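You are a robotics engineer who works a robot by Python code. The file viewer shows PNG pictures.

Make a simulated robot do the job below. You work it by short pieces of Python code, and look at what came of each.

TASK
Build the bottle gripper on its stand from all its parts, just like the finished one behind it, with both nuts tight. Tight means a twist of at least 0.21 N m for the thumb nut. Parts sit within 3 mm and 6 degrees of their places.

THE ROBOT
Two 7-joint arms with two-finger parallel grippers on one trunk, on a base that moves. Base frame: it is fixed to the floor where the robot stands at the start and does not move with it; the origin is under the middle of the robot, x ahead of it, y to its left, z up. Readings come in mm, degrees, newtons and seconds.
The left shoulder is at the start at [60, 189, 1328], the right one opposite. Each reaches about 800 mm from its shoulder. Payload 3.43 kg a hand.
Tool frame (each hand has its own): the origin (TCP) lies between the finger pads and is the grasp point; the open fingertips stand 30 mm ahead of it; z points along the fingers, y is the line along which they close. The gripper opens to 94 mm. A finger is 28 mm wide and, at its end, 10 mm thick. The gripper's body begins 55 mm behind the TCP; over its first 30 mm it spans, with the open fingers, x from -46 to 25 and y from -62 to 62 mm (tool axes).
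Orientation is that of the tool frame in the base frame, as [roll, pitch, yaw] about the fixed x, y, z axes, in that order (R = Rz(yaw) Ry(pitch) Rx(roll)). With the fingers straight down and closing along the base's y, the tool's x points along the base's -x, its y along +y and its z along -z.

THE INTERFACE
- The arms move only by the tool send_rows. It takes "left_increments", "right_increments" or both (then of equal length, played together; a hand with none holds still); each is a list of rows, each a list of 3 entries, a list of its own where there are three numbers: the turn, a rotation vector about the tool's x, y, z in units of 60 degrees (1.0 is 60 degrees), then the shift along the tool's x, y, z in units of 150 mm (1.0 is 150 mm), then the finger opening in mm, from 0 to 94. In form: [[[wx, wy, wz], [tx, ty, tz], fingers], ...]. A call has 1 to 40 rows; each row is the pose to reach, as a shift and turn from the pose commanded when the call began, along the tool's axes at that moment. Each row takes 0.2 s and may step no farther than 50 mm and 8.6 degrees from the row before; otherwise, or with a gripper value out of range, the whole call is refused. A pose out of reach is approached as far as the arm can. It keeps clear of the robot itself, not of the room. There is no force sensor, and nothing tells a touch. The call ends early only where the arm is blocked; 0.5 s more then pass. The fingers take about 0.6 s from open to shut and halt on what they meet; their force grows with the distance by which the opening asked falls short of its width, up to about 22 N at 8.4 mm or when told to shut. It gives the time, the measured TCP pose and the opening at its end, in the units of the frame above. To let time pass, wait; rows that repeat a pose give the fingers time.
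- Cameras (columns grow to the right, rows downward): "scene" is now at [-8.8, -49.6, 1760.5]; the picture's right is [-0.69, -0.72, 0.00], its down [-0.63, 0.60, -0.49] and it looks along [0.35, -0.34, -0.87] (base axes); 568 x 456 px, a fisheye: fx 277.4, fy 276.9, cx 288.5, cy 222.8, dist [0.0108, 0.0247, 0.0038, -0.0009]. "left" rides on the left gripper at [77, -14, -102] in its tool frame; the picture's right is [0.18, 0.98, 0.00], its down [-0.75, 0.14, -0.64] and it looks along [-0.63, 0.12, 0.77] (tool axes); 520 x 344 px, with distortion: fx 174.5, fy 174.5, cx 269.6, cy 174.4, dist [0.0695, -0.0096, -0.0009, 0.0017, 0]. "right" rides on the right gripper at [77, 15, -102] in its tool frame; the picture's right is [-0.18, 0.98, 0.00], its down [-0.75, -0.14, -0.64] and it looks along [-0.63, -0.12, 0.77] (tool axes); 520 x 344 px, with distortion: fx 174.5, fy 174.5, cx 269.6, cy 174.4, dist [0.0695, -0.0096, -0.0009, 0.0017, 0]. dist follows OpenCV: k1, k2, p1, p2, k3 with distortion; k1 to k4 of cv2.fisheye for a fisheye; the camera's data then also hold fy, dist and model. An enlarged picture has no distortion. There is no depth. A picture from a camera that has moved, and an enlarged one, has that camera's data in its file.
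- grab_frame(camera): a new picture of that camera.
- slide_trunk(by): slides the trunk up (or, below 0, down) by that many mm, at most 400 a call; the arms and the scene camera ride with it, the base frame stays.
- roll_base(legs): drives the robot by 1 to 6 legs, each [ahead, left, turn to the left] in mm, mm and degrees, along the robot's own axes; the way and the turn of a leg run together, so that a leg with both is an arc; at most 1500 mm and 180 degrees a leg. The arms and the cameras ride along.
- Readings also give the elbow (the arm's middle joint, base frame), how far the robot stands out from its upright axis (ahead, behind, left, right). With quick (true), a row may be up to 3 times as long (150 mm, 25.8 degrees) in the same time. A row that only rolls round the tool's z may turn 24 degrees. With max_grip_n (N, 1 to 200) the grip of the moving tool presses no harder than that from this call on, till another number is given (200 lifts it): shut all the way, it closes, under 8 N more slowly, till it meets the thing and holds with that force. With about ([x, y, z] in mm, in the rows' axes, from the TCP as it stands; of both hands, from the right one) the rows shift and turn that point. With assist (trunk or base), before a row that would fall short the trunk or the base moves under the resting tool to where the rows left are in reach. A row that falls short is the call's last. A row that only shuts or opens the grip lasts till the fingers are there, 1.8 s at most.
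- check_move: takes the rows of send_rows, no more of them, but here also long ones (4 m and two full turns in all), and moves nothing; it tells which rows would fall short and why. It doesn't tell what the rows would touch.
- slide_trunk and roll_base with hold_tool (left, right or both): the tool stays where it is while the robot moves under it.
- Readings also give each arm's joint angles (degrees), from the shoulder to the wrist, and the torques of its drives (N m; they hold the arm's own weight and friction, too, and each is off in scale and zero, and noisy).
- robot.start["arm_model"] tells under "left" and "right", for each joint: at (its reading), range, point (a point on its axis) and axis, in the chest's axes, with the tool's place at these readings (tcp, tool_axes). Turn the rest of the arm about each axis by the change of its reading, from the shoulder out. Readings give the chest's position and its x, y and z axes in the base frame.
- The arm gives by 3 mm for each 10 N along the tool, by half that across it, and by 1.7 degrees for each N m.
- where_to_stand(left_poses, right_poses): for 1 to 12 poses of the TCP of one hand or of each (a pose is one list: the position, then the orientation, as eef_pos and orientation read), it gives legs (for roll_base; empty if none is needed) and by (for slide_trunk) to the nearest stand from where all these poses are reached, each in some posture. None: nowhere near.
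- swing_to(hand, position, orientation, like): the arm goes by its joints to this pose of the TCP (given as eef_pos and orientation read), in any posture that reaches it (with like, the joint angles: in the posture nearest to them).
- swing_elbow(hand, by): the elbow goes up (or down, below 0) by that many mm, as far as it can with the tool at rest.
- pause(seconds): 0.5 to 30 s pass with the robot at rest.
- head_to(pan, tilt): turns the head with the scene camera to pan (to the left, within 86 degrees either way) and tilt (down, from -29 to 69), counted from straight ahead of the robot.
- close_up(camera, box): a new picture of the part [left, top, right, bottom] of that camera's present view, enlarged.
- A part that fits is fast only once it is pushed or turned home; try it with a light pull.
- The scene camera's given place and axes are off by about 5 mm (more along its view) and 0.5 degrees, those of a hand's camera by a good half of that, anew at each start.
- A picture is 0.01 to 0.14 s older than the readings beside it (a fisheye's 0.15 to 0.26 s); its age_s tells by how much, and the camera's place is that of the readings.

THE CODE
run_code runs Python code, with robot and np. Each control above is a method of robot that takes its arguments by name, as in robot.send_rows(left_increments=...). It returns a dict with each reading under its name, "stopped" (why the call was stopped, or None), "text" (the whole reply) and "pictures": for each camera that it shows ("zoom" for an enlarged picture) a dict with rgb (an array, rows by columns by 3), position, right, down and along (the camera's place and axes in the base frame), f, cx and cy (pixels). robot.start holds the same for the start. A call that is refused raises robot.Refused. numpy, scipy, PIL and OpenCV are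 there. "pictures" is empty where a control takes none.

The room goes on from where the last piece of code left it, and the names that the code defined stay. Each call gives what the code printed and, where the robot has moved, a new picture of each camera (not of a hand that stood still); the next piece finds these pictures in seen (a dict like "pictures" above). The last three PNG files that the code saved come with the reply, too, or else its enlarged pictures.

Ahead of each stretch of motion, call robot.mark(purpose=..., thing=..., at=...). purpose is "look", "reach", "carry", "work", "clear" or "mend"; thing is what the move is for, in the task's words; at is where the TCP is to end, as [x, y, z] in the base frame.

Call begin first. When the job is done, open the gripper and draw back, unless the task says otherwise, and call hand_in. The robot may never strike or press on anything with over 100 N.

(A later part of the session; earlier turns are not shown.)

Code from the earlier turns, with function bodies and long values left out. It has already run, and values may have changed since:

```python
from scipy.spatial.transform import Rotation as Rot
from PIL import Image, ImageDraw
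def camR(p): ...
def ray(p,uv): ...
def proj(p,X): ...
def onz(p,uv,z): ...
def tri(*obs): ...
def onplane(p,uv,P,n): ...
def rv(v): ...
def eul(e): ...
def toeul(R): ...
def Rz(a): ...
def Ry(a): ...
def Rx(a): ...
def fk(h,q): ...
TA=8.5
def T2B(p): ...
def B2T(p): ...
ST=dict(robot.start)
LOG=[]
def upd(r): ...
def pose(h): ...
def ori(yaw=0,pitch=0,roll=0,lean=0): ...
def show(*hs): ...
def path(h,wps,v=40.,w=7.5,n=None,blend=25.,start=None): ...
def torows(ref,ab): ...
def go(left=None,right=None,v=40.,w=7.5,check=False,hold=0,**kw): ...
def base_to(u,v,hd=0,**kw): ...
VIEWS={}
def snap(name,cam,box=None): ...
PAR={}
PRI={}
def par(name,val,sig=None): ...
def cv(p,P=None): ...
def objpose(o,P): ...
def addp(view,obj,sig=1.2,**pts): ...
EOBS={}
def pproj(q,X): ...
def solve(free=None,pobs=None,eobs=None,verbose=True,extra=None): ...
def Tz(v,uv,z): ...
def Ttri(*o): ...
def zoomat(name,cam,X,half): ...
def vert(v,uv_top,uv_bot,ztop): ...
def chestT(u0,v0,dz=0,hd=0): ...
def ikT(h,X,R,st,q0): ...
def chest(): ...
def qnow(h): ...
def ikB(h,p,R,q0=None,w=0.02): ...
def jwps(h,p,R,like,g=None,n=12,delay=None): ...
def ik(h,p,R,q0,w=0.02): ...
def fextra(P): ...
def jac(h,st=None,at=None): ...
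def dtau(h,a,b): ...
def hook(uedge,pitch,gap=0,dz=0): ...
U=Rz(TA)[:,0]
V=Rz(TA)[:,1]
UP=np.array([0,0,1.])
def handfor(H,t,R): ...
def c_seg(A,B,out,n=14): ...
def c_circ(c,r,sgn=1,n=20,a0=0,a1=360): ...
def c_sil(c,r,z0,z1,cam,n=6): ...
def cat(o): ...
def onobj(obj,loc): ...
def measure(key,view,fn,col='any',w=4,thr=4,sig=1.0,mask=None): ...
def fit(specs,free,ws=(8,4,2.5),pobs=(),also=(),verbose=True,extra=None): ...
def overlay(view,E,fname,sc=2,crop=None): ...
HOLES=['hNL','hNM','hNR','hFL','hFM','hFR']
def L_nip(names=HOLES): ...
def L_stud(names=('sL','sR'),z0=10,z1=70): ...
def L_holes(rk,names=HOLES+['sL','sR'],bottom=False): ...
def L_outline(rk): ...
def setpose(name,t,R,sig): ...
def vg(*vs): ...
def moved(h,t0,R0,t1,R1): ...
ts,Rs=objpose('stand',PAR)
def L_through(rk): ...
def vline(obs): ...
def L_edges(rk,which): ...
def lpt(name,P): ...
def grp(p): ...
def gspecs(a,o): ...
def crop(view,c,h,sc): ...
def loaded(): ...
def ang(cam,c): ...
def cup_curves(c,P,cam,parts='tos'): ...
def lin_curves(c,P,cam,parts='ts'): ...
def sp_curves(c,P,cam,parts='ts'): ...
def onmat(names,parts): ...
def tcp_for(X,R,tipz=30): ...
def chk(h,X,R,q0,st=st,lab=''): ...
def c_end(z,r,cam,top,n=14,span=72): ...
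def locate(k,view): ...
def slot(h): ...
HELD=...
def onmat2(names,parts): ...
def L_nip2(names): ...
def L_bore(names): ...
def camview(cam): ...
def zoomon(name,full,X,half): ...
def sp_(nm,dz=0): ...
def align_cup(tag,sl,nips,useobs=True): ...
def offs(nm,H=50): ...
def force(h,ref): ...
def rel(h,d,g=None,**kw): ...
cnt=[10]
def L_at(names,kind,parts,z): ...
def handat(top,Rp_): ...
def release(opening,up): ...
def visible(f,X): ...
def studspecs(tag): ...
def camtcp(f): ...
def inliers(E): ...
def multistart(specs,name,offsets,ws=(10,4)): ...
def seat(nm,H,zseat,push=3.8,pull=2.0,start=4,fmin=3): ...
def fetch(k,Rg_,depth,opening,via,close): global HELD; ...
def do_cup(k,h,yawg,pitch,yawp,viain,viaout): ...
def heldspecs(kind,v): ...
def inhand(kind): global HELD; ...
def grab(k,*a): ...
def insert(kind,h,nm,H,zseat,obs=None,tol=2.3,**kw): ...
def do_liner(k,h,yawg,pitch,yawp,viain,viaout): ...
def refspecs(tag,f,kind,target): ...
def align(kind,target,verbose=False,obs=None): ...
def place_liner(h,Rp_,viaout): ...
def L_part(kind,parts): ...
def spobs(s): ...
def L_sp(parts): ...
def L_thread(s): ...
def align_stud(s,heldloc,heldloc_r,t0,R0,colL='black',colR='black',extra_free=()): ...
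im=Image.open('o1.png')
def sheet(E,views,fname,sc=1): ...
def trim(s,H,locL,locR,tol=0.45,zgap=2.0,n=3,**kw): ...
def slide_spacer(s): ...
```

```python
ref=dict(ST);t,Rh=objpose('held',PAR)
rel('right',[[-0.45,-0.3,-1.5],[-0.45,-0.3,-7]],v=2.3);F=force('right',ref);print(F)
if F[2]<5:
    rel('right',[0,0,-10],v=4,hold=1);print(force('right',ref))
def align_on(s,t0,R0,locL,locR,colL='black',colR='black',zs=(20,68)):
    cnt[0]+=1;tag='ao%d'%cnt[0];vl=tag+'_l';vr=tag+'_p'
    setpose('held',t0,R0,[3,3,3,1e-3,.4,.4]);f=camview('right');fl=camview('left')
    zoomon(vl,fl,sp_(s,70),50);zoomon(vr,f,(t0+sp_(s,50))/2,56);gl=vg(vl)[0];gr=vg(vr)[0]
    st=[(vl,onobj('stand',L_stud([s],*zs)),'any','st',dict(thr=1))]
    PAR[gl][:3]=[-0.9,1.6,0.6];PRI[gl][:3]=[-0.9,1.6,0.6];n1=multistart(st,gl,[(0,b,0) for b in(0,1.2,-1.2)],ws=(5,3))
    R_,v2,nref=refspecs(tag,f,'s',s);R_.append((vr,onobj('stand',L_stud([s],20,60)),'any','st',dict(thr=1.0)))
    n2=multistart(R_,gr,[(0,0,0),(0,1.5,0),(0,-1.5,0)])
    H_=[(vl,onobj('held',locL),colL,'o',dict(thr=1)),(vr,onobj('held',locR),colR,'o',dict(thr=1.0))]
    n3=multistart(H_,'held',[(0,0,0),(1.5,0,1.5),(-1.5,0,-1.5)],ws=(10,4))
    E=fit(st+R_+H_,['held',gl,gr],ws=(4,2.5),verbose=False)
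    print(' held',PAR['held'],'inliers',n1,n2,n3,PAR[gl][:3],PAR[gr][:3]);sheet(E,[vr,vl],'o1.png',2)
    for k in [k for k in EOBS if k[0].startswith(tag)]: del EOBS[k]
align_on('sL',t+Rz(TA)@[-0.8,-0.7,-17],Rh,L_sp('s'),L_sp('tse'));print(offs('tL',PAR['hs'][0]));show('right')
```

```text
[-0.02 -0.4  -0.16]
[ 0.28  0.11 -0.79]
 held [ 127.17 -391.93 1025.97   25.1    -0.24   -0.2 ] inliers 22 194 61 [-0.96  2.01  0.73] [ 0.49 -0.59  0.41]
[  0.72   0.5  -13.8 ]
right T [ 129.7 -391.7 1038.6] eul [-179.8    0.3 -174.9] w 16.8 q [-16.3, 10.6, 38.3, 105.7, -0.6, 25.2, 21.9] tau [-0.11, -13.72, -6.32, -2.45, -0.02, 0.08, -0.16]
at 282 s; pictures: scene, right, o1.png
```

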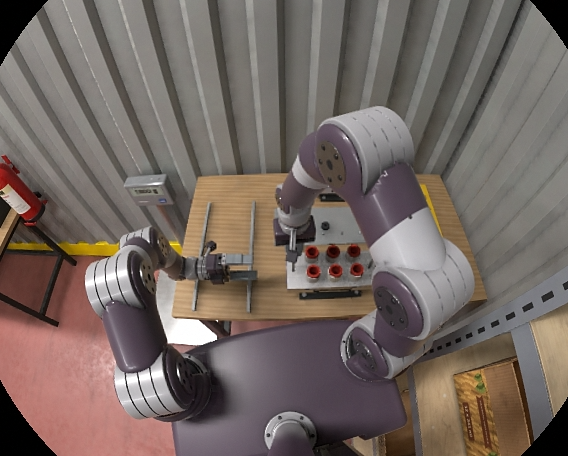

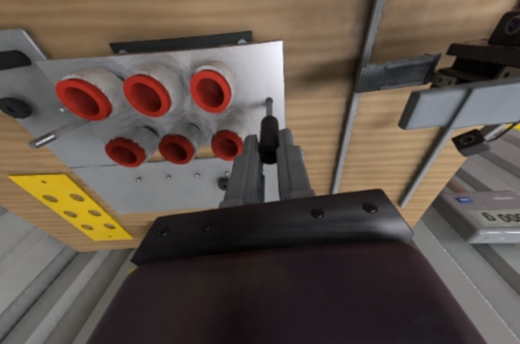

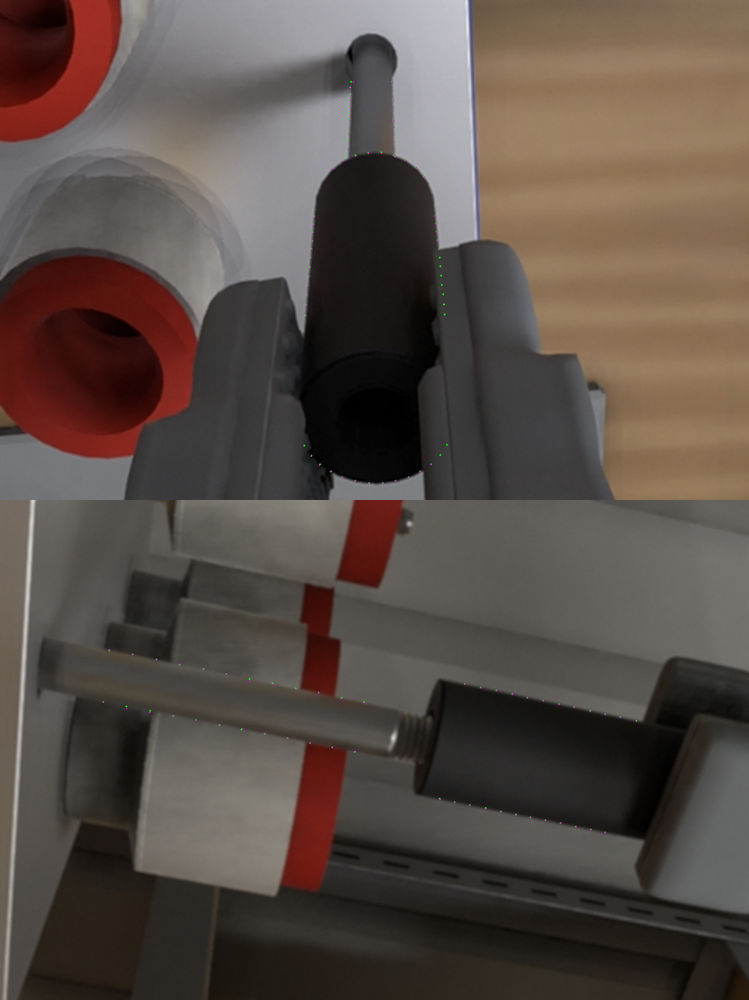

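```python
def slide_on(o,lat):
    ref=dict(ST);z0=ST['right_eef_pos'][2];done=0;e0=-o[2];total=91.9-11-e0
    for to,v,l in((23.5-e0,2.0,1),(total-5,9,0),(total+2,2.5,0)):
        if l: rel('right',[[lat[0],lat[1],-2],[lat[0],lat[1],-to]],v=v)
        else: rel('right',[0,0,-(to-done)],v=v)
        done=to;F=force('right',ref);print(' down',round(to,1),'moved',round(z0-ST['right_eef_pos'][2],1),'F',F)
        if F[2]>5.5 and to<total: return False
    return True
print(slide_on(offs('tL',PAR['hs'][0]),(-0.6,-0.4)))
zoomat('sp1','left',[126,-393,940],50);
```

```text
down 9.7 moved 11.1 F [ 0.18 -0.9   0.79]
 down 62.1 moved 61.8 F [ 0.16  0.66 -0.75]
 down 69.1 moved 66.6 F [-1.24  0.71 10.63]
True
at 287 s; pictures: scene, right, 713_zoom.png
```

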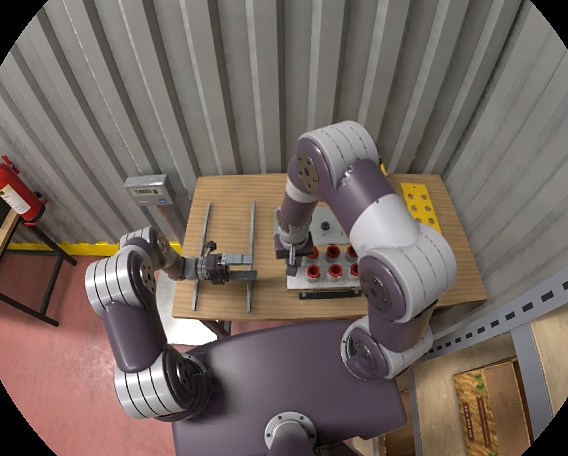

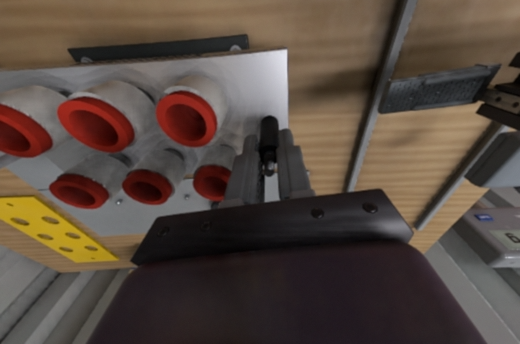

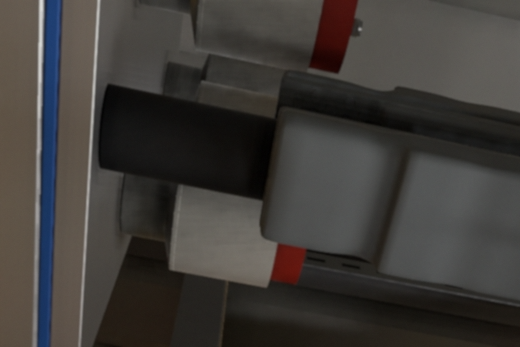

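```python
robot.mark(purpose='clear',thing='spacer',at=(pose('right')[0]+50*UP).tolist())
w=release(30,52);Rg_=ori(-20,0);pg=tcp_for(list(PAR['s2'][:2])+[885.3-17],Rg_);PAR['ds'][0]=885.3
robot.mark(purpose='reach',thing='spacer',at=pg.tolist())
pl_,Rl_=pose('left')
r=go(right=w+[(T2B([100,-560,1030]),ori(-8,0),36),(T2B([72,-690,1015]),Rg_,36),(pg+75*UP,Rg_,36),(pg+45*UP,Rg_,36)],left=[(pl_+40*UP,Rl_,93)],v=36)
ok=grab('s2',Rg_,17,36,8)
if ok:
    p,R=pose('right');sl=slot('sR');Rp_=ori(-12,0);ph=handat([sl[0],sl[1],ts[2]+91.9+58.6+5],Rp_)
    robot.mark(purpose='carry',thing='spacer',at=(ph-86*UP).tolist())
    go(right=[(p+70*UP,R,8),(T2B([85,-705,1055]),R,8),(ph+8*UP-20*V-10*U,Rp_,8),(ph,Rp_,8)],v=34,hold=1);show()
    p,R=pose('right');align_stud('sR',L_sp('se'),L_sp('tse'),p+R@HELD[0],R@HELD[1]);print(offs('tR',PAR['hs'][0]))
```

```text
s2 found [  65.05 -741.85  885.82] n 42 med 0.14
 gripped 17.2 [ 0.  0. 13.]
 in hand [-0.49  0.2  12.57] 28
left T [ 115.3 -255.6  988.1] eul [89.9 -0.2  0. ] w 92.9 q [8.2, 54.1, 56.6, 56.8, -107.8, -94.0, -78.4] tau [1.53, -11.57, -7.51, -2.96, 0.16, -1.4, -0.03]
right T [ 123.3 -627.1 1056.1] eul [-179.8    0.3  167.7] w 17.2 q [28.5, 4.5, 37.8, 111.9, -0.2, 25.2, -6.1] tau [-0.93, -10.68, -6.13, -2.78, -0.16, 0.14, -0.03]
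 held [ 121.49 -626.81 1045.27    7.7    -0.63   -0.45] inliers 15 193 69 [-0.71  1.16  0.51] [0.38 1.06 0.03] []
[-2.53  1.29  5.5 ]
at 296 s; pictures: scene, right, left, o1.png
```

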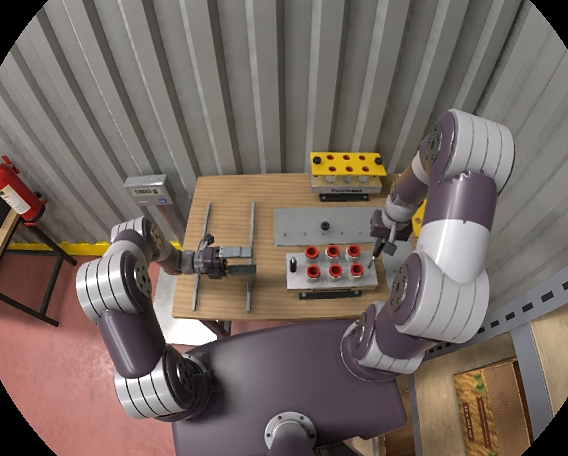

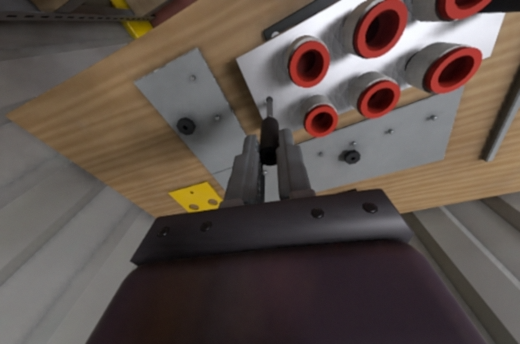

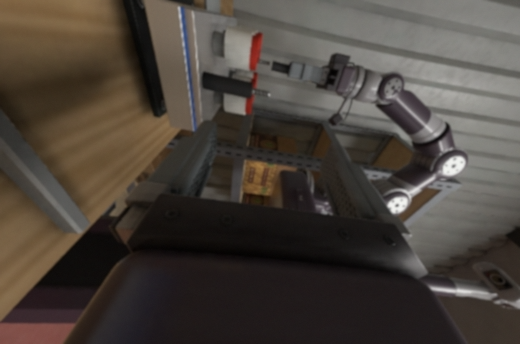

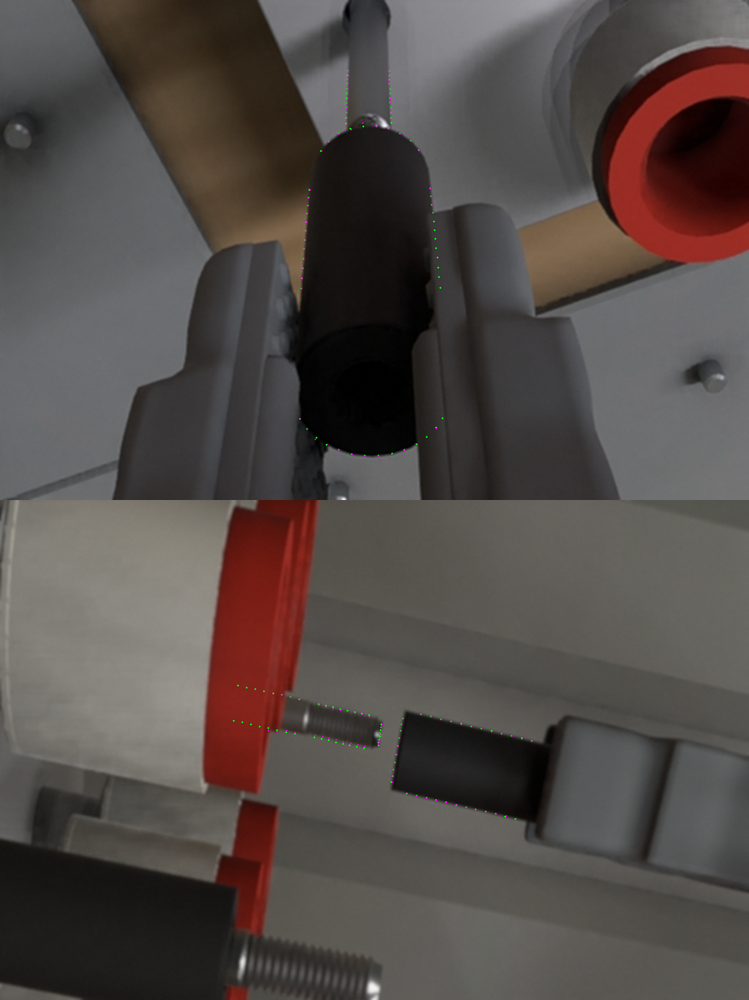

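```python
H=PAR['hs'][0];t,Rh=objpose('held',PAR);o=offs('tR',H);b=t-H*Rh[:,2];Ru=Rz(TA+PAR['held'][3]);d=Rz(TA)@[2.4,-0.8,2-o[2]]
p1,R1=moved('right',b,Rh,b+d,Ru);go(right=[(p1,R1,8)],v=2.5,hold=1)
align_stud('sR',L_sp('se'),L_sp('tse'),b+d+H*UP,Ru);o=offs('tR',H);print(o)
if np.linalg.norm(o[:2])<1.3:
    ref=dict(ST);t,Rh=objpose('held',PAR);l=-0.6*o[:2]
    rel('right',[[l[0],l[1],-1.0],[l[0],l[1],-o[2]-4.5]],v=2.3);F=force('right',ref);print(F)
    if F[2]<5:
        rel('right',[0,0,-9],v=4,hold=1);print(force('right',ref))
        cnt[0]+=1
        L_thread_=L_thread
        align_on('sR',t+Rz(TA)@[l[0],l[1],-o[2]-13.5],Rh,L_sp('se'),L_sp('tse'),zs=(68,76));print(offs('tR',H))
```

```text
held [ 125.69 -628.12 1041.83    7.7    -0.22   -0.27] inliers 18 193 70 [-0.66  1.18  0.52] [ 0.   -0.1  -0.04] []
[1.22 0.12 2.06]
[-0.38 -0.55 -0.34]
[ 0.3   0.33 -0.26]
 held [ 125.32 -627.77 1025.82    7.7    -0.05   -0.16] inliers 12 164 65 [-1.02  2.13  0.65] [-0.39  0.56 -1.31]
[  0.67   0.55 -13.95]
at 300 s; pictures: scene, right, o1.png
```

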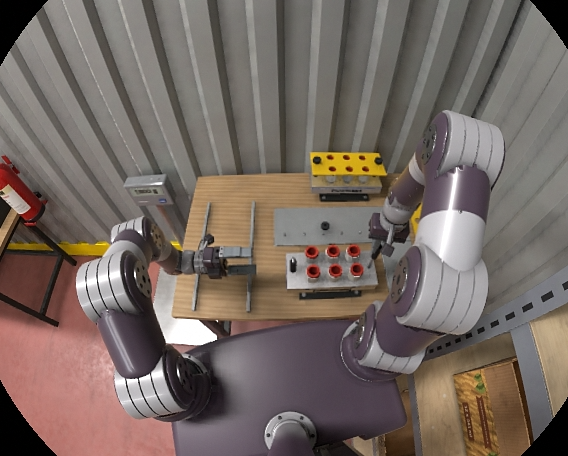

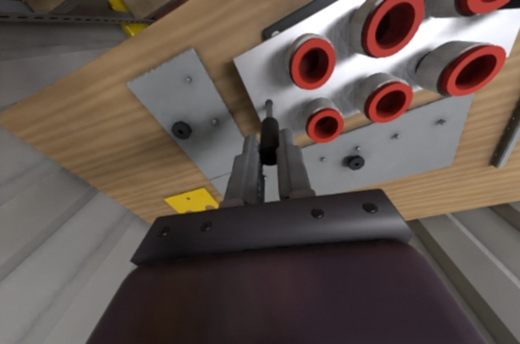

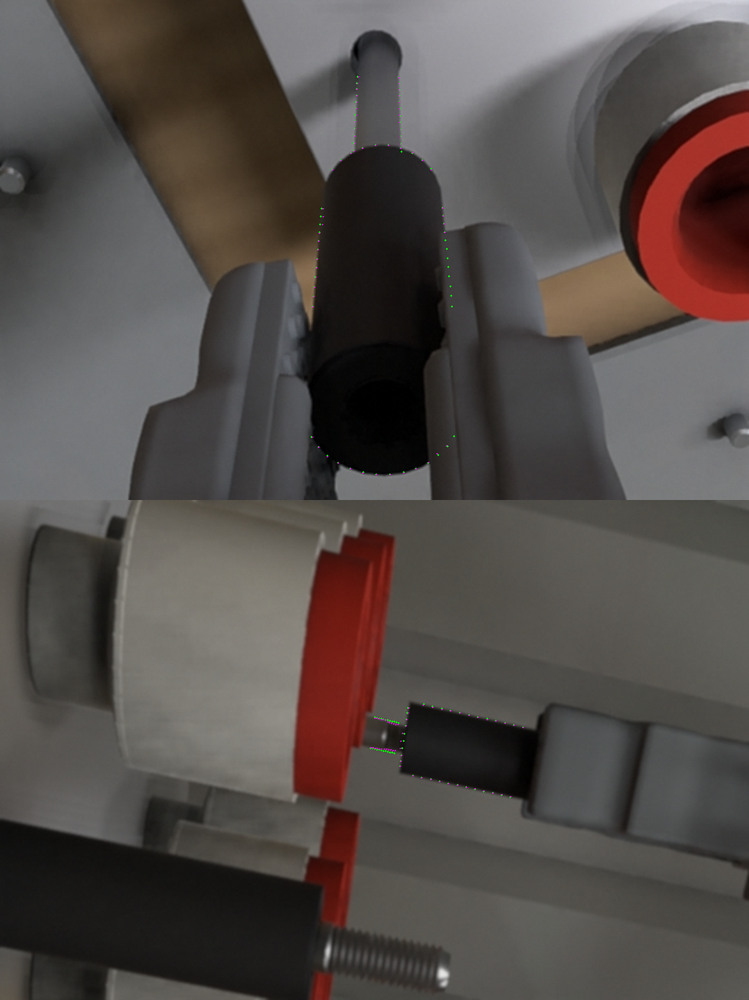

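```python
print(slide_on(offs('tR',PAR['hs'][0]),(-0.6,-0.4)));show('right')
zoomat('sp2','right',[125,-628,930],70);
```

```text
down 9.6 moved 9.3 F [-0.17 -0.29  0.14]
 down 62.0 moved 62.2 F [ 0.09 -0.23  0.09]
 down 69.0 moved 68.5 F [-2.03 -3.02  5.47]
True
right T [ 125.  -629.4  969.3] eul [-179.9   -0.5  167.8] w 17.2 q [28.5, 18.2, 44.5, 104.3, -0.8, 13.5, -5.5] tau [-1.25, -11.38, -5.14, -1.77, 0.13, -0.31, -0.16]
at 305 s; pictures: scene, right, 765_zoom.png
```

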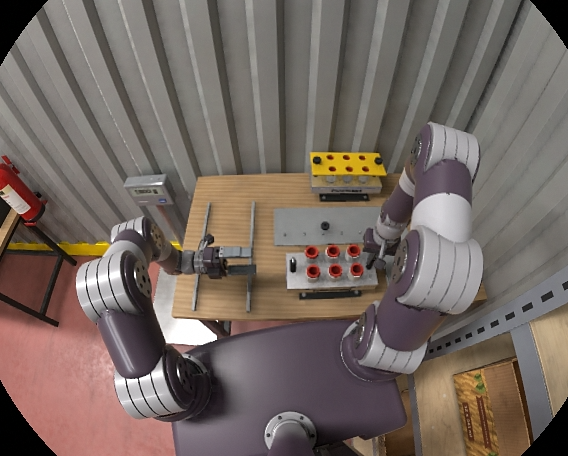

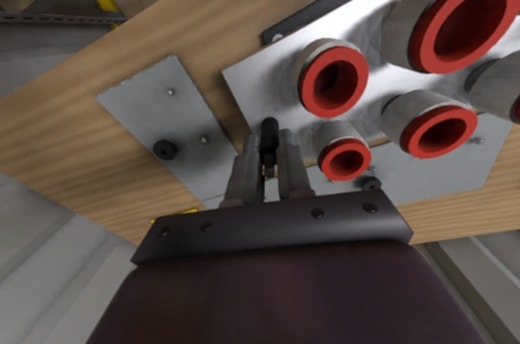

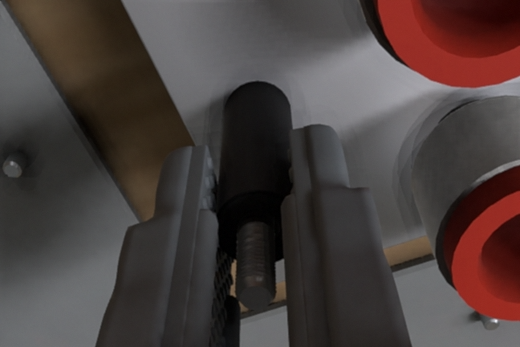

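```python
def L_ythrough(names):
    def f(P,cam):
        o=[]
        for h in names:
            c=lpt(h,P);a=ang(cam,c);r=P['r_yel'][int(h[0]=='s')];o+=[c_circ(c,r,-1,10,a-70,a+70)]
            if h[0]=='h': o+=[c_circ(c-[0,0,P['r_yel'][2]],r,-1,8,a+125,a+235)]
        return cat(o)
    return f
YH=HOLES+['sL','sR']
sp=[(v,onobj('yel',L_ythrough(YH)),'brass','yh') for v in('B_s_yel','parts')]+[(v,onobj('yel',L_outline('r_yel')),'brass','yo') for v in('B_s_yel','parts')]
E=fit(sp,['yel','r_yel'],ws=(4,2.5));overlay('B_s_yel',E,'o1.png',1)
c=B2T(ST['chest position']);print(c)
for pitch in(42,45):
  for dz in(-180,-220,-260):
    chk('right',[404-13.5*np.cos(np.radians(pitch))*-1,-933,820+13.5*np.sin(np.radians(pitch))],ori(-3.2,pitch),[50,80,0,40,50,35,-80],(c[0],c[1],dz,10),'pick %d %d'%(pitch,dz))
  for dz in(-90,-50,0):
    for z in(968,1005): chk('right',[126,-501,z],ori(89.5,pitch),[30,10,40,120,50,45,-150],(c[0],c[1],dz,10),'place %d %d'%(pitch,dz))
```

```text
yel [ 405.23 -934.18  826.68  -93.16] +- [0.29 0.34 0.28 0.05]
r_yel [14.66  5.23  5.87] +- [0.11 0.17 0.15]
rms [] [('B_s_yel', 128, 0.1), ('parts', 120, 0.14), ('B_s_yel', 85, 0.12), ('parts', 69, 0.12)]
[-250.09 -356.85 1239.1 ]
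pick 42 -180 [ 414. -933.  829.] [ 53.  97.  -7.  27.  45.  38. -70.] 0.0
pick 42 -220 [ 414. -933.  829.] [ 53.  86.  -3.  36.  47.  36. -73.] 0.0
pick 42 -260 [ 414. -933.  829.] [ 53.  79.  -2.  41.  46.  37. -72.] 0.0
place 42 -90 [ 126 -501  968] [  34.   26.   44.  100.   57.   47. -167.] 0.0
place 42 -90 [ 126 -501 1005] [  34.   21.   41.  104.   54.   49. -163.] 0.0
place 42 -50 [ 126 -501  968] [  34.   31.   49.   93.   60.   45. -171.] 0.0
place 42 -50 [ 126 -501 1005] [  34.   26.   45.   99.   58.   47. -168.] 0.0
place 42 0 [ 126 -501  968] [  34.   35.   61.   77.   60.   45. -171.] 0.0
place 42 0 [ 126 -501 1005] [  34.   32.   53.   88.   60.   45. -171.] 0.0
pick 45 -180 [ 414. -933.  830.] [ 54.  92.  -2.  31.  55.  34. -81.] 0.0
pick 45 -220 [ 414. -933.  830.] [ 54.  83.   1.  38.  56.  34. -82.] 0.0
pick 45 -260 [ 414. -933.  830.] [ 54.  76.   2.  43.  54.  35. -80.] 0.0
place 45 -90 [ 126 -501  968] [  36.   28.   44.   98.   57.   50. -168.] 0.0
place 45 -90 [ 126 -501 1005] [  36.   22.   41.  103.   54.   52. -164.] 0.0
place 45 -50 [ 126 -501  968] [  36.   32.   51.   90.   59.   49. -171.] 0.0
place 45 -50 [ 126 -501 1005] [  36.   28.   45.   98.   57.   50. -169.] 0.0
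place 45 0 [ 126 -501  968] [  36.   37.   62.   74.   59.   49. -171.] 0.0
place 45 0 [ 126 -501 1005] [  36.   33.   54.   85.   59.   49. -171.] 0.0
at 305 s; pictures: o1.png
```

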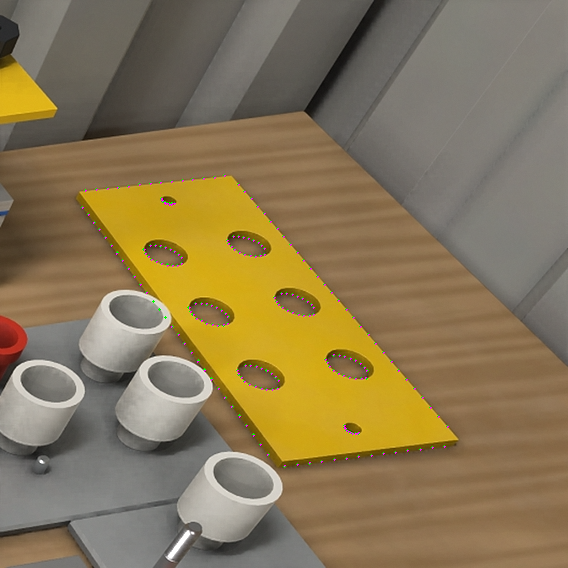

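```python
YP=44.;CORN=np.array([13.5,0,30])
ty,Ry_=objpose('yel',PAR);Ryel=ori(PAR['yel'][3]+90,YP);pyel=ty-[0,0,5.9]-Ryel@CORN;print(B2T(pyel))
for dz in(-218,):
    for X,R_,lab in[(B2T(pyel),Ryel,'pick'),(B2T(pyel)+[0,0,120],Ryel,'lift'),([270,-730,1030],ori(40,YP),'mid'),([126,-520,1025],ori(89.5,YP),'hover'),([126,-520,990],ori(89.5,YP),'place')]:
        q,e=ikT('right',X,R_,(c[0],c[1],dz,10),[50,70,5,55,-125,-45,70]);print(lab,q.round(0),round(e,1))
p,R=pose('right');pre=pyel+[0,0,42+130]
q0_,_=ikB('right',p+56*UP,R);q1_,e=ikB('right',pre,Ryel,[53,80,0,40,-130,-36,100]);print(q1_,e)
cc,Rc=chest()
for a in np.linspace(0,1,9):
    t,Rt,pts,_=fk('right',q0_+a*(q1_-q0_));print(B2T(cc+Rc@t).round(0),'cam',B2T(cc+Rc@(t+Rt@[77,15,-102])).round(0),'z',(Rz(-TA)@Rc@Rt[:,2]).round(2))
```

```text
[ 394.11 -933.56  851.74]
pick [  54.   87.   -4.   39. -128.  -35.  102.] 0.0
lift [  54.   71.   -5.   48. -135.  -39.  110.] 0.0
mid [  52.   31.   12.   91. -123.  -55.   60.] 0.0
hover [  35.   11.   21.  117. -134.  -63.   33.] 0.0
place [  35.   15.   24.  116. -132.  -58.   27.] 0.0
[  53.77   77.93   -0.19   41.56 -129.27  -35.76  103.58] 0.013275374740308193
[ 125. -629. 1025.] cam [  54. -598. 1128.] z [-0.01  0.   -1.  ]
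[ 199. -692. 1028.] cam [ 112. -646. 1111.] z [ 0.17 -0.15 -0.97]
[ 269. -748. 1038.] cam [ 168. -694. 1097.] z [ 0.35 -0.24 -0.9 ]
[ 329. -794. 1052.] cam [ 219. -739. 1088.] z [ 0.52 -0.28 -0.81]
[ 376. -831. 1064.] cam [ 258. -781. 1082.] z [ 0.65 -0.26 -0.72]
[ 406. -859. 1069.] cam [ 285. -818. 1075.] z [ 0.73 -0.21 -0.65]
[ 419. -883. 1064.] cam [ 295. -851. 1067.] z [ 0.77 -0.14 -0.62]
[ 415. -907. 1049.] cam [ 289. -882. 1056.] z [ 0.76 -0.07 -0.65]
[ 394. -934. 1024.] cam [ 269. -912. 1044.] z [ 0.69 -0.04 -0.72]
at 305 s; pictures: none, as the robot has not moved
```

```python
robot.mark(purpose='clear',thing='spacer',at=(p+56*UP).tolist())
w=release(30,58);go(right=[(w[0][0]-15*UP,None,32),(w[0][0],None,53)],v=25)
robot.mark(purpose='reach',thing='yellow plate',at=pyel.tolist())
r=upd(robot.swing_to(hand='right',position=pre.tolist(),orientation=toeul(Ryel).tolist(),like=q1_.tolist()));show('right')
if not r['stopped'] and ST['right_joint angles'][5]<0:
    r=upd(robot.slide_trunk(by=-130,hold_tool='left'));show();print(B2T(ST['chest position']))
    snap('yl1','right',[150,0,400,165]);
```

```text
right T [ 394.8 -934.1 1023.7] eul [-179.8   44.   177. ] w 53.4 q [53.7, 76.9, -2.5, 46.6, -127.3, -34.5, 101.0] tau [-0.23, -27.01, -8.53, -4.82, 0.51, 0.21, -0.11]
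left T [ 115.5 -255.4  988.8] eul [89.9 -0.1 -0.1] w 92.9 q [8.3, 42.1, 60.1, 63.0, -107.7, -94.8, -76.1] tau [1.76, -10.9, -7.9, -3.32, 0.15, -1.38, -0.06]
right T [ 394.4 -934.   961.1] eul [-179.8   44.   177. ] w 53.4 q [53.7, 75.9, 6.2, 38.4, -127.9, -34.8, 101.8] tau [-0.3, -26.62, -8.86, -5.01, 0.49, 0.19, -0.07]
[-248.34 -359.34 1191.4 ]
at 313 s; pictures: scene, right, 771_zoom.png
```

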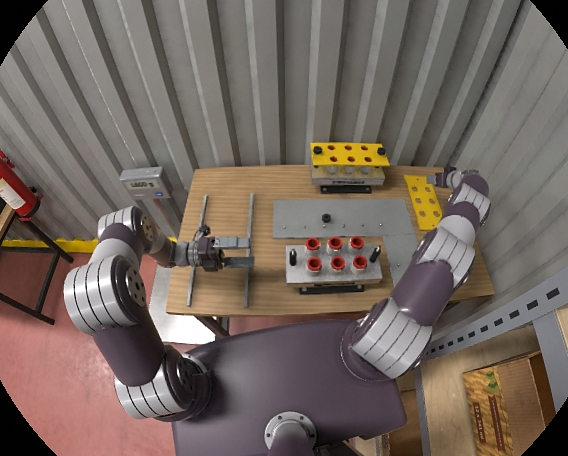

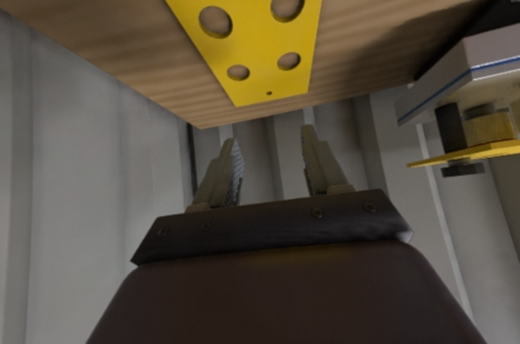

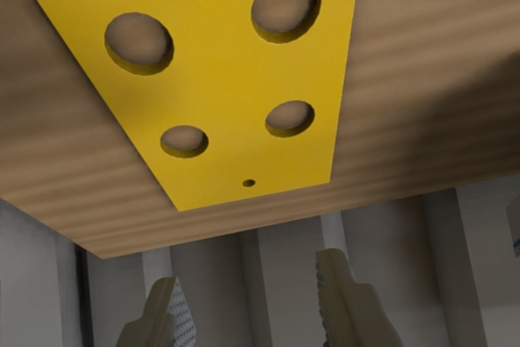

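```python
print(r['text']);print(LOG[-2]['chest position'],LOG[-2]['trunk travel left (down, up)'])
def fit_yel(name,views,holes=YH,ws=(10,4,2.5),free=()):
    sp=[]
    for v in views: sp+=[(v,onobj(name,L_ythrough(holes)),'brass','yh'),(v,onobj(name,L_outline('r_yel')),'brass','yo')]
    return fit(sp,[name]+list(free),ws=ws)
par('yel2',PAR['yel'],[3,3,1.5,1]);E=fit_yel('yel2',['yl1'],free=['r_yel']);overlay('yl1',E,'o1.png',2)
```

```text
t: 312.6
left_eef_pos: [522.6, -69.1, 988.8]
left_orientation: [89.9, -0.1, 8.4]
left_gripper_width: 92.9
left_joint angles: [8.3, 42.1, 60.1, 63.0, -107.7, -94.8, -76.1]
left_joint torques: [1.76, -10.9, -7.9, -3.32, 0.15, -1.38, -0.06]
left_elbow: [396.6, 89.5, 1241.4]
right_eef_pos: [898.7, -699.0, 961.1]
right_orientation: [-179.8, 44.0, -174.5]
right_gripper_width: 53.4
right_joint angles: [53.7, 75.9, 6.2, 38.4, -127.9, -34.8, 101.8]
right_joint torques: [-0.3, -26.62, -8.86, -5.01, 0.49, 0.19, -0.07]
right_elbow: [550.1, -567.2, 1218.3]
right hand out of reach, approached as far as the arm can: row 1
trunk travel left (down, up): [-763.0, 227.0]
robot x, y, heading: [172.8, -223.6, 18.4]
stands out: [574.0, 248.0, 282.0, 723.0]
chest position: [178.1, -225.7, 1191.4]
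chest axes: [[0.9483, 0.3173, -0.0019], [-0.3173, 0.9483, 0.0014], [0.0022, -0.0007, 1.0]]
head pan, tilt: [-11.9, 55.1]
[177.3, -226.2, 1237.7] [-811.0, 179.0]
yel2 [ 403.97 -935.11  826.78  -93.23] +- [0.29 0.12 0.21 0.1 ]
r_yel [14.23  4.95  4.98] +- [0.16 0.28 0.31]
rms [] [('yl1', 72, 0.29), ('yl1', 46, 0.13)]
at 313 s; pictures: o1.png
```

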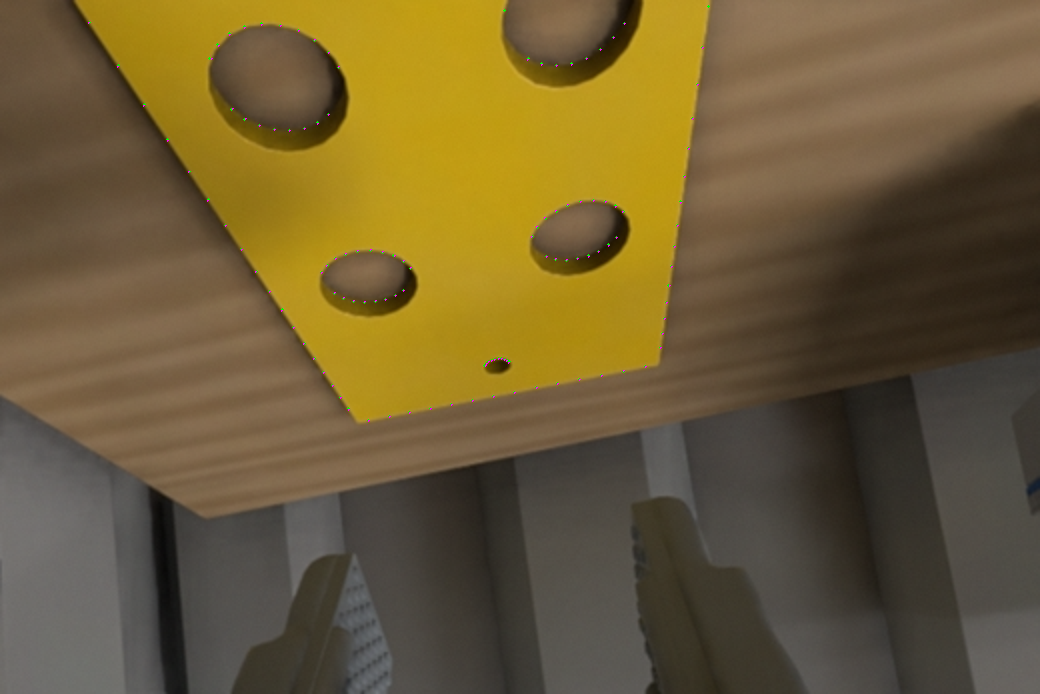

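```python
r=upd(robot.slide_trunk(by=-85,hold_tool='both'));show();print(B2T(ST['chest position']),[l for l in r['text'].split('\n') if 'reach' in l or 'short' in l])
ty,Ry_=objpose('yel2',PAR);Ryel=ori(PAR['yel2'][3]+90,YP);pyel=ty-[0,0,5.2]-Ryel@CORN
rr=go(right=[(pyel+14*UP,Ryel,53)],v=20,check=True)
if 'every row' in rr['text']:
    r=go(right=[(pyel+14*UP,Ryel,53)],v=20,hold=1);show('right');snap('yl2','right',[170,50,370,182]);snap('yl2b','right',[60,0,460,200]);
```

```text
left T [ 116.1 -255.7  989. ] eul [89.9 -0.1 -0.1] w 92.9 q [8.3, 38.2, 62.0, 63.5, -107.6, -95.2, -74.7] tau [1.82, -10.69, -8.18, -3.19, 0.14, -1.37, -0.06]
right T [ 395.3 -933.1  960.6] eul [-179.8   44.   177. ] w 53.4 q [53.7, 72.8, 9.0, 37.4, -129.4, -35.6, 103.6] tau [-0.53, -26.54, -8.8, -5.04, 0.52, 0.24, -0.08]
[-248.61 -359.1  1176.2 ] ['right hand out of reach, approached as far as the arm can: row 1']
7 every row is in reach
right T [ 392.6 -935.4  865.8] eul [-179.8   44.   177. ] w 53.4 q [53.9, 94.1, 0.4, 24.8, -129.2, -35.7, 103.3] tau [-0.63, -26.51, -8.61, -5.27, 0.48, 0.27, -0.03]
at 317 s; pictures: scene, right, 776_zoom.png, 777_zoom.png
```

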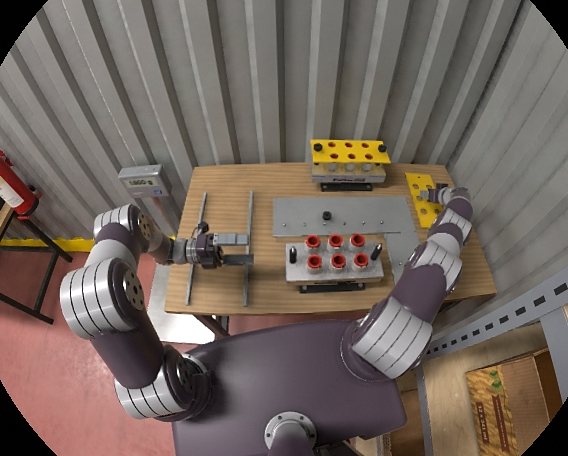

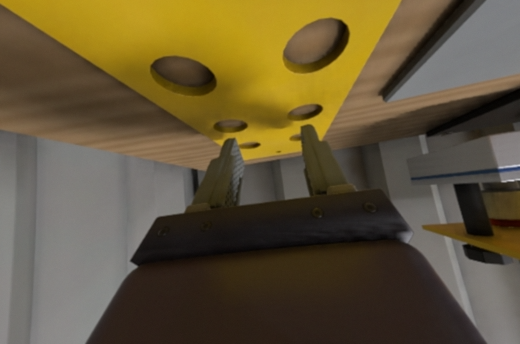

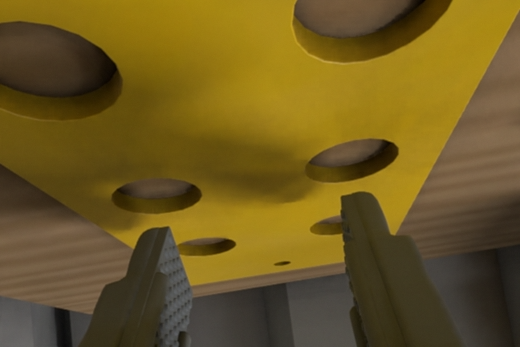

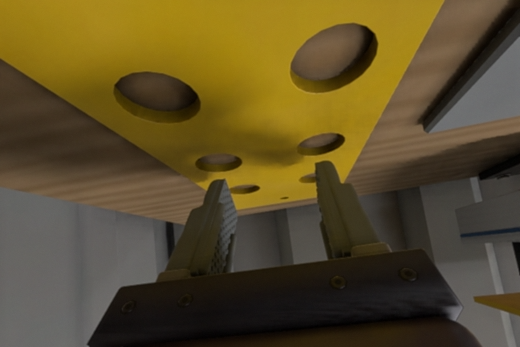

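```python
par('yel3',list(PAR['yel2'])+[0,0],[3,3,2,1,.3,.3])
sp=[]
for v in('yl2','yl2b'): sp+=[(v,onobj('yel3',L_ythrough(['hNR','hFR','hNM','hFM'])),'brass','yh',dict(thr=2)),(v,onobj('yel3',L_holes('r_yel',['hNR','hFR','hNM','hFM'])),'any','yt',dict(thr=1.5))]
sp+=[('yl2b',onobj('yel3',L_edges('r_yel',['Nt','Ft'])),'brass','yo',dict(mask=lambda u:u[1]<170))]
E=fit(sp,['yel3','r_yel'],ws=(8,4,2.5));overlay('yl2',E,'o1.png',2)
p=camtcp(VIEWS['yl2']);R=pose('right')[1];ty,Ry_=objpose('yel3',PAR)
for s in(-1,1): print('corner in plate frame',Ry_.T@(p+R@[13.5,s*26.7,30]-ty))
print('seen corners',((onplane(cv('yl2'),[(168,228)],p+R@[0,-26.7,0],R[:,1])-p)@R),((onplane(cv('yl2'),[(341,196)],p+R@[0,26.7,0],R[:,1])-p)@R))
ST['right_eef_pos']=p.tolist();Ryel=ori(PAR['yel3'][3]+90,YP);pyel=ty-[0,0,PAR['r_yel'][2]]-Ryel@CORN;print(B2T(pyel)-B2T(p))
rr=go(right=[(pyel-2*UP,Ryel,53)],v=4,check=True)
```

```text
yel3 [ 404.11 -935.31  825.71  -93.19    0.11   -0.01] +- [0.12 0.06 0.07 0.07 0.06 0.06]
r_yel [14.36  5.2   5.43] +- [0.04 0.4  0.07]
rms [] [('yl2', 54, 0.15), ('yl2', 51, 0.14), ('yl2b', 68, 0.17), ('yl2b', 64, 0.23), ('yl2b', 35, 0.49)]
corner in plate frame [28.13 -0.85 10.3 ]
corner in plate frame [-25.27  -0.9   10.07]
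seen corners [[ 13.69 -26.7   27.53]] [[21.2  26.7  13.08]]
[  0.95   1.33 -15.61]
6 every row is in reach
at 317 s; pictures: scene, o1.png
```

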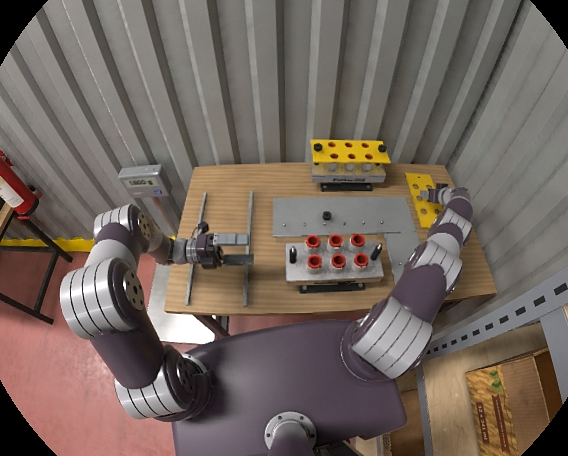

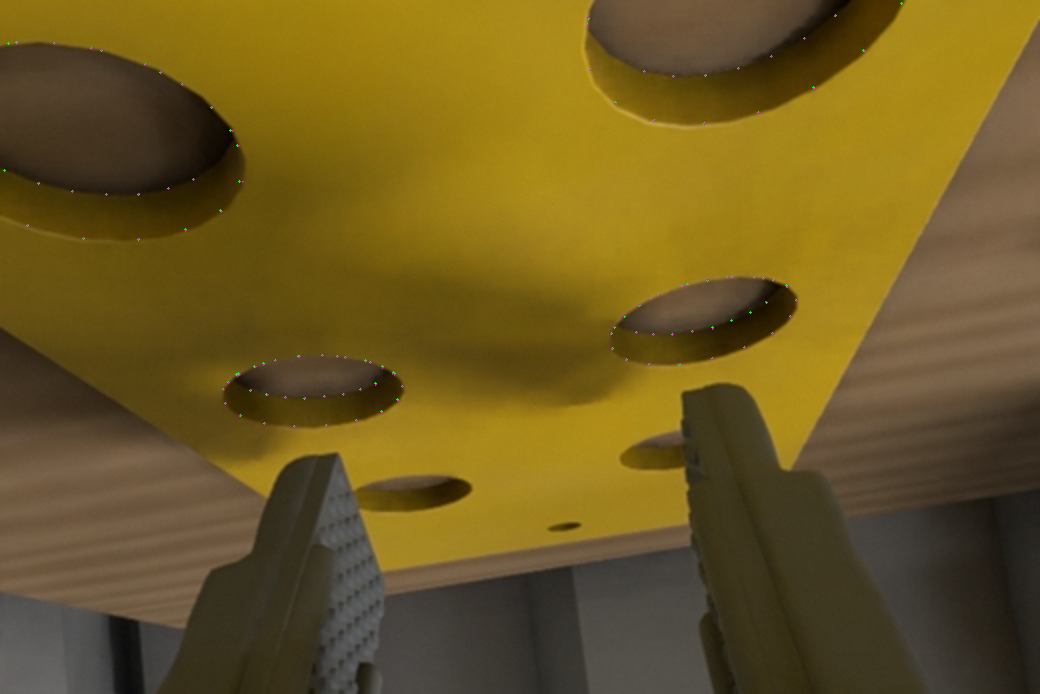

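```python
ref=dict(ST)
r=go(right=[(pyel+8*UP,Ryel,53),(pyel+1.8*UP,Ryel,53)],v=4);F=force('right',ref);print(F);show('right')
if F[2]<4:
    rel('right',[0,0,-2.8],v=1.5,hold=1);F=force('right',ref);print(F);show('right')
snap('yl3','right',[195,85,345,184]);
```

```text
[ 0.01  0.19 -0.08]
right T [ 393.1 -935.2  854. ] eul [-179.8   44.   177. ] w 53.4 q [53.7, 100.8, -4.9, 21.3, -131.4, -36.9, 106.0] tau [-0.32, -27.02, -8.43, -5.13, 0.58, 0.33, -0.13]
[0.04 0.97 1.29]
right T [ 392.8 -934.4  851.1] eul [-179.8   44.   176.9] w 53.6 q [53.8, 105.3, -8.6, 17.9, -133.7, -38.8, 109.1] tau [-0.02, -25.02, -8.6, -5.05, 0.3, 0.4, -0.08]
at 319 s; pictures: scene, right, 783_zoom.png
```

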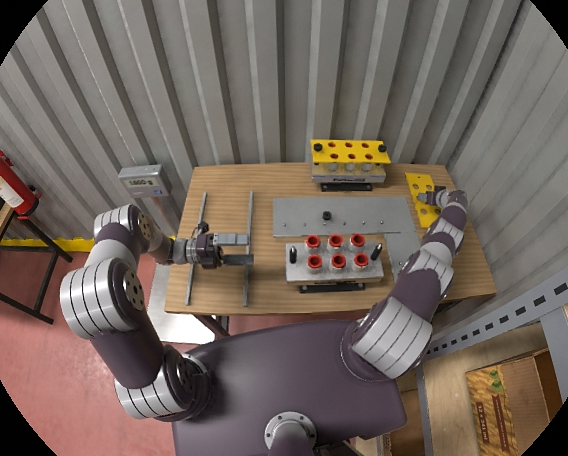

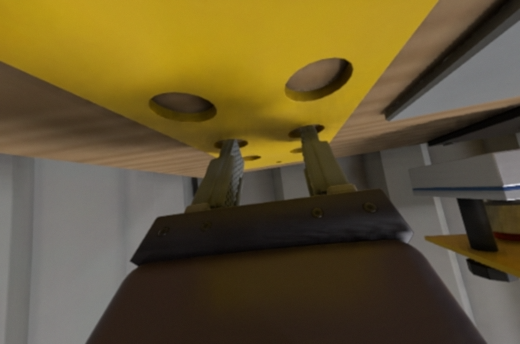

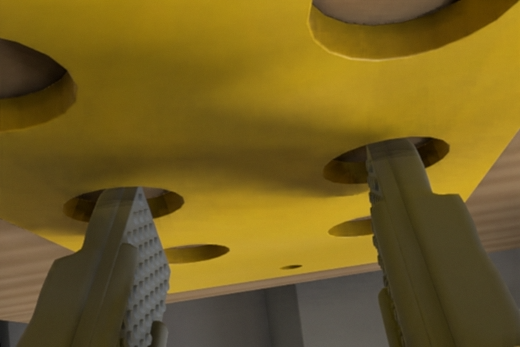

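```python
def yel_inhand(tag,t0,R0,show_=True):
    snap(tag,'right',[195,85,345,184]);snap(tag+'b','right',[100,20,420,200]);setpose('yh',t0,R0,[3,3,3,1.5,1.5,1.5]);sp=[]
    w=ST['right_gripper_width']
    sp+=[(tag+'b',onobj('yh',L_ythrough(['hNR','hFR'])),'brass','yh',dict(thr=2)),(tag+'b',onobj('yh',L_holes('r_yel',['hNR','hFR'])),'any','yt',dict(thr=1.2))]
    sp+=[(v,onobj('yh',L_edges('r_yel',['Nt','Ft','Lt'])),'brass','yo',dict(thr=2)) for v in(tag,tag+'b')]
    E=fit(sp,['yh'],ws=(8,4,2.5),verbose=False);p=camtcp(VIEWS[tag]);R=pose('right')[1];t,Rh=objpose('yh',PAR)
    print('plate',PAR['yh'],'corner mid in plate frame',Rh.T@(p+R@CORN-t),'rel rot',np.degrees(Rot.from_matrix(Rh.T@R@ori(90,YP).T@Rz(TA)).as_rotvec()))
    if show_: sheet(E,[tag,tag+'b'],'o1.png',2)
    for k in [k for k in EOBS if k[0].startswith(tag)]: del EOBS[k]
    return (R.T@(t-p),R.T@Rh)
YHd=yel_inhand('yg0',ty,Ry_)
r=go(right=[(None,None,44)]);r=go(right=[(None,None,36)]);r=go(right=[(None,None,25)],hold=2);show('right');print(force('right',ref))
YHd=yel_inhand('yg1',*objpose('yh',PAR))
```

```text
plate [ 404.49 -935.52  825.74  -93.25   -0.06    0.04] corner mid in plate frame [ 0.23  0.33 -6.14] rel rot [-0.04 -0.08  0.01]
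right T [ 392.5 -934.7  851.1] eul [-180.    43.9  176.8] w 33.7 q [53.8, 105.9, -9.6, 18.2, -133.7, -38.7, 109.2] tau [-1.22, -23.08, -7.18, -4.09, 0.34, -0.01, -0.16]
[-1.45 -0.47  3.88]
plate [ 404.43 -935.19  825.71  -93.32   -0.07    0.06] corner mid in plate frame [ 0.42  0.02 -6.6 ] rel rot [-0.16  0.07  0.12]
at 322 s; pictures: scene, right, o1.png
```

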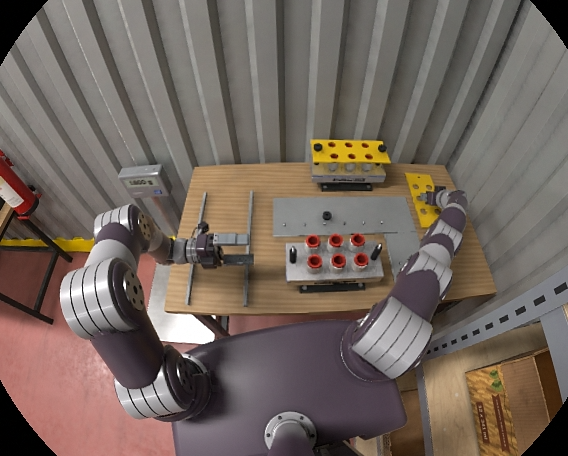

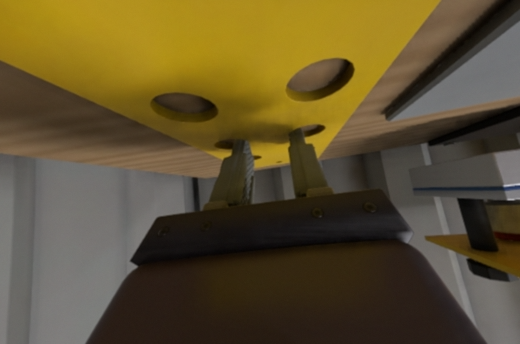

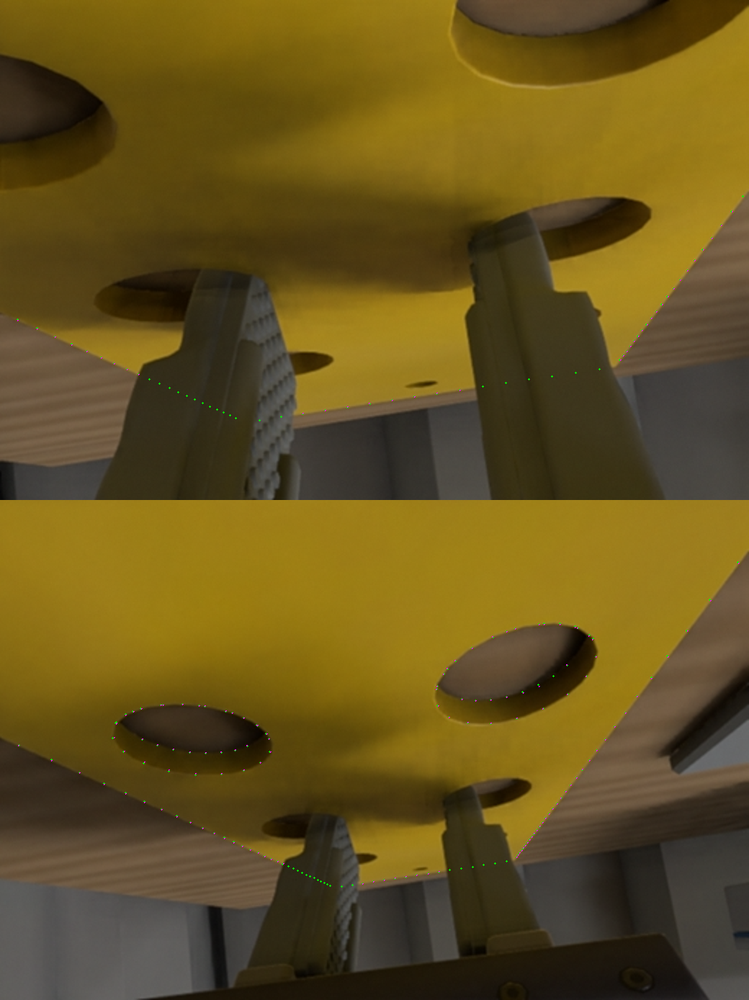

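```python
robot.mark(purpose='carry',thing='yellow plate',at=T2B([126,-520,991]).tolist())
rel('right',[0,0,8],v=2.5,hold=1);show('right')
def yel_now(tag,**k):
    R=pose('right')[1];p=camtcp(camview('right'));return yel_inhand(tag,p+R@YHd[0],R@YHd[1],**k)
YHd=yel_now('yg2');print(YHd[0])
r=upd(robot.pause(seconds=2));YHd=yel_now('yg3');print(YHd[0],ST['right_gripper_width'])
```

```text
right T [ 393.4 -934.5  857.7] eul [180.   43.8 176.8] w 33.7 q [53.8, 98.3, -4.6, 25.3, -129.6, -35.9, 103.9] tau [-0.23, -31.13, -10.62, -6.65, 0.93, 0.37, -0.02]
plate [ 405.9  -933.96  832.85  -93.12   -0.03    0.15] corner mid in plate frame [ 1.06 -0.01 -6.28] rel rot [-0.35  0.03 -0.08]
[ 9.16  1.06 25.47]
plate [ 405.9  -933.86  832.72  -93.14    0.01    0.14] corner mid in plate frame [ 0.83  0.03 -6.26] rel rot [-0.34  0.07  0.01]
[ 9.2   0.84 25.45] 33.7
at 325 s; pictures: scene, right, o1.png
```

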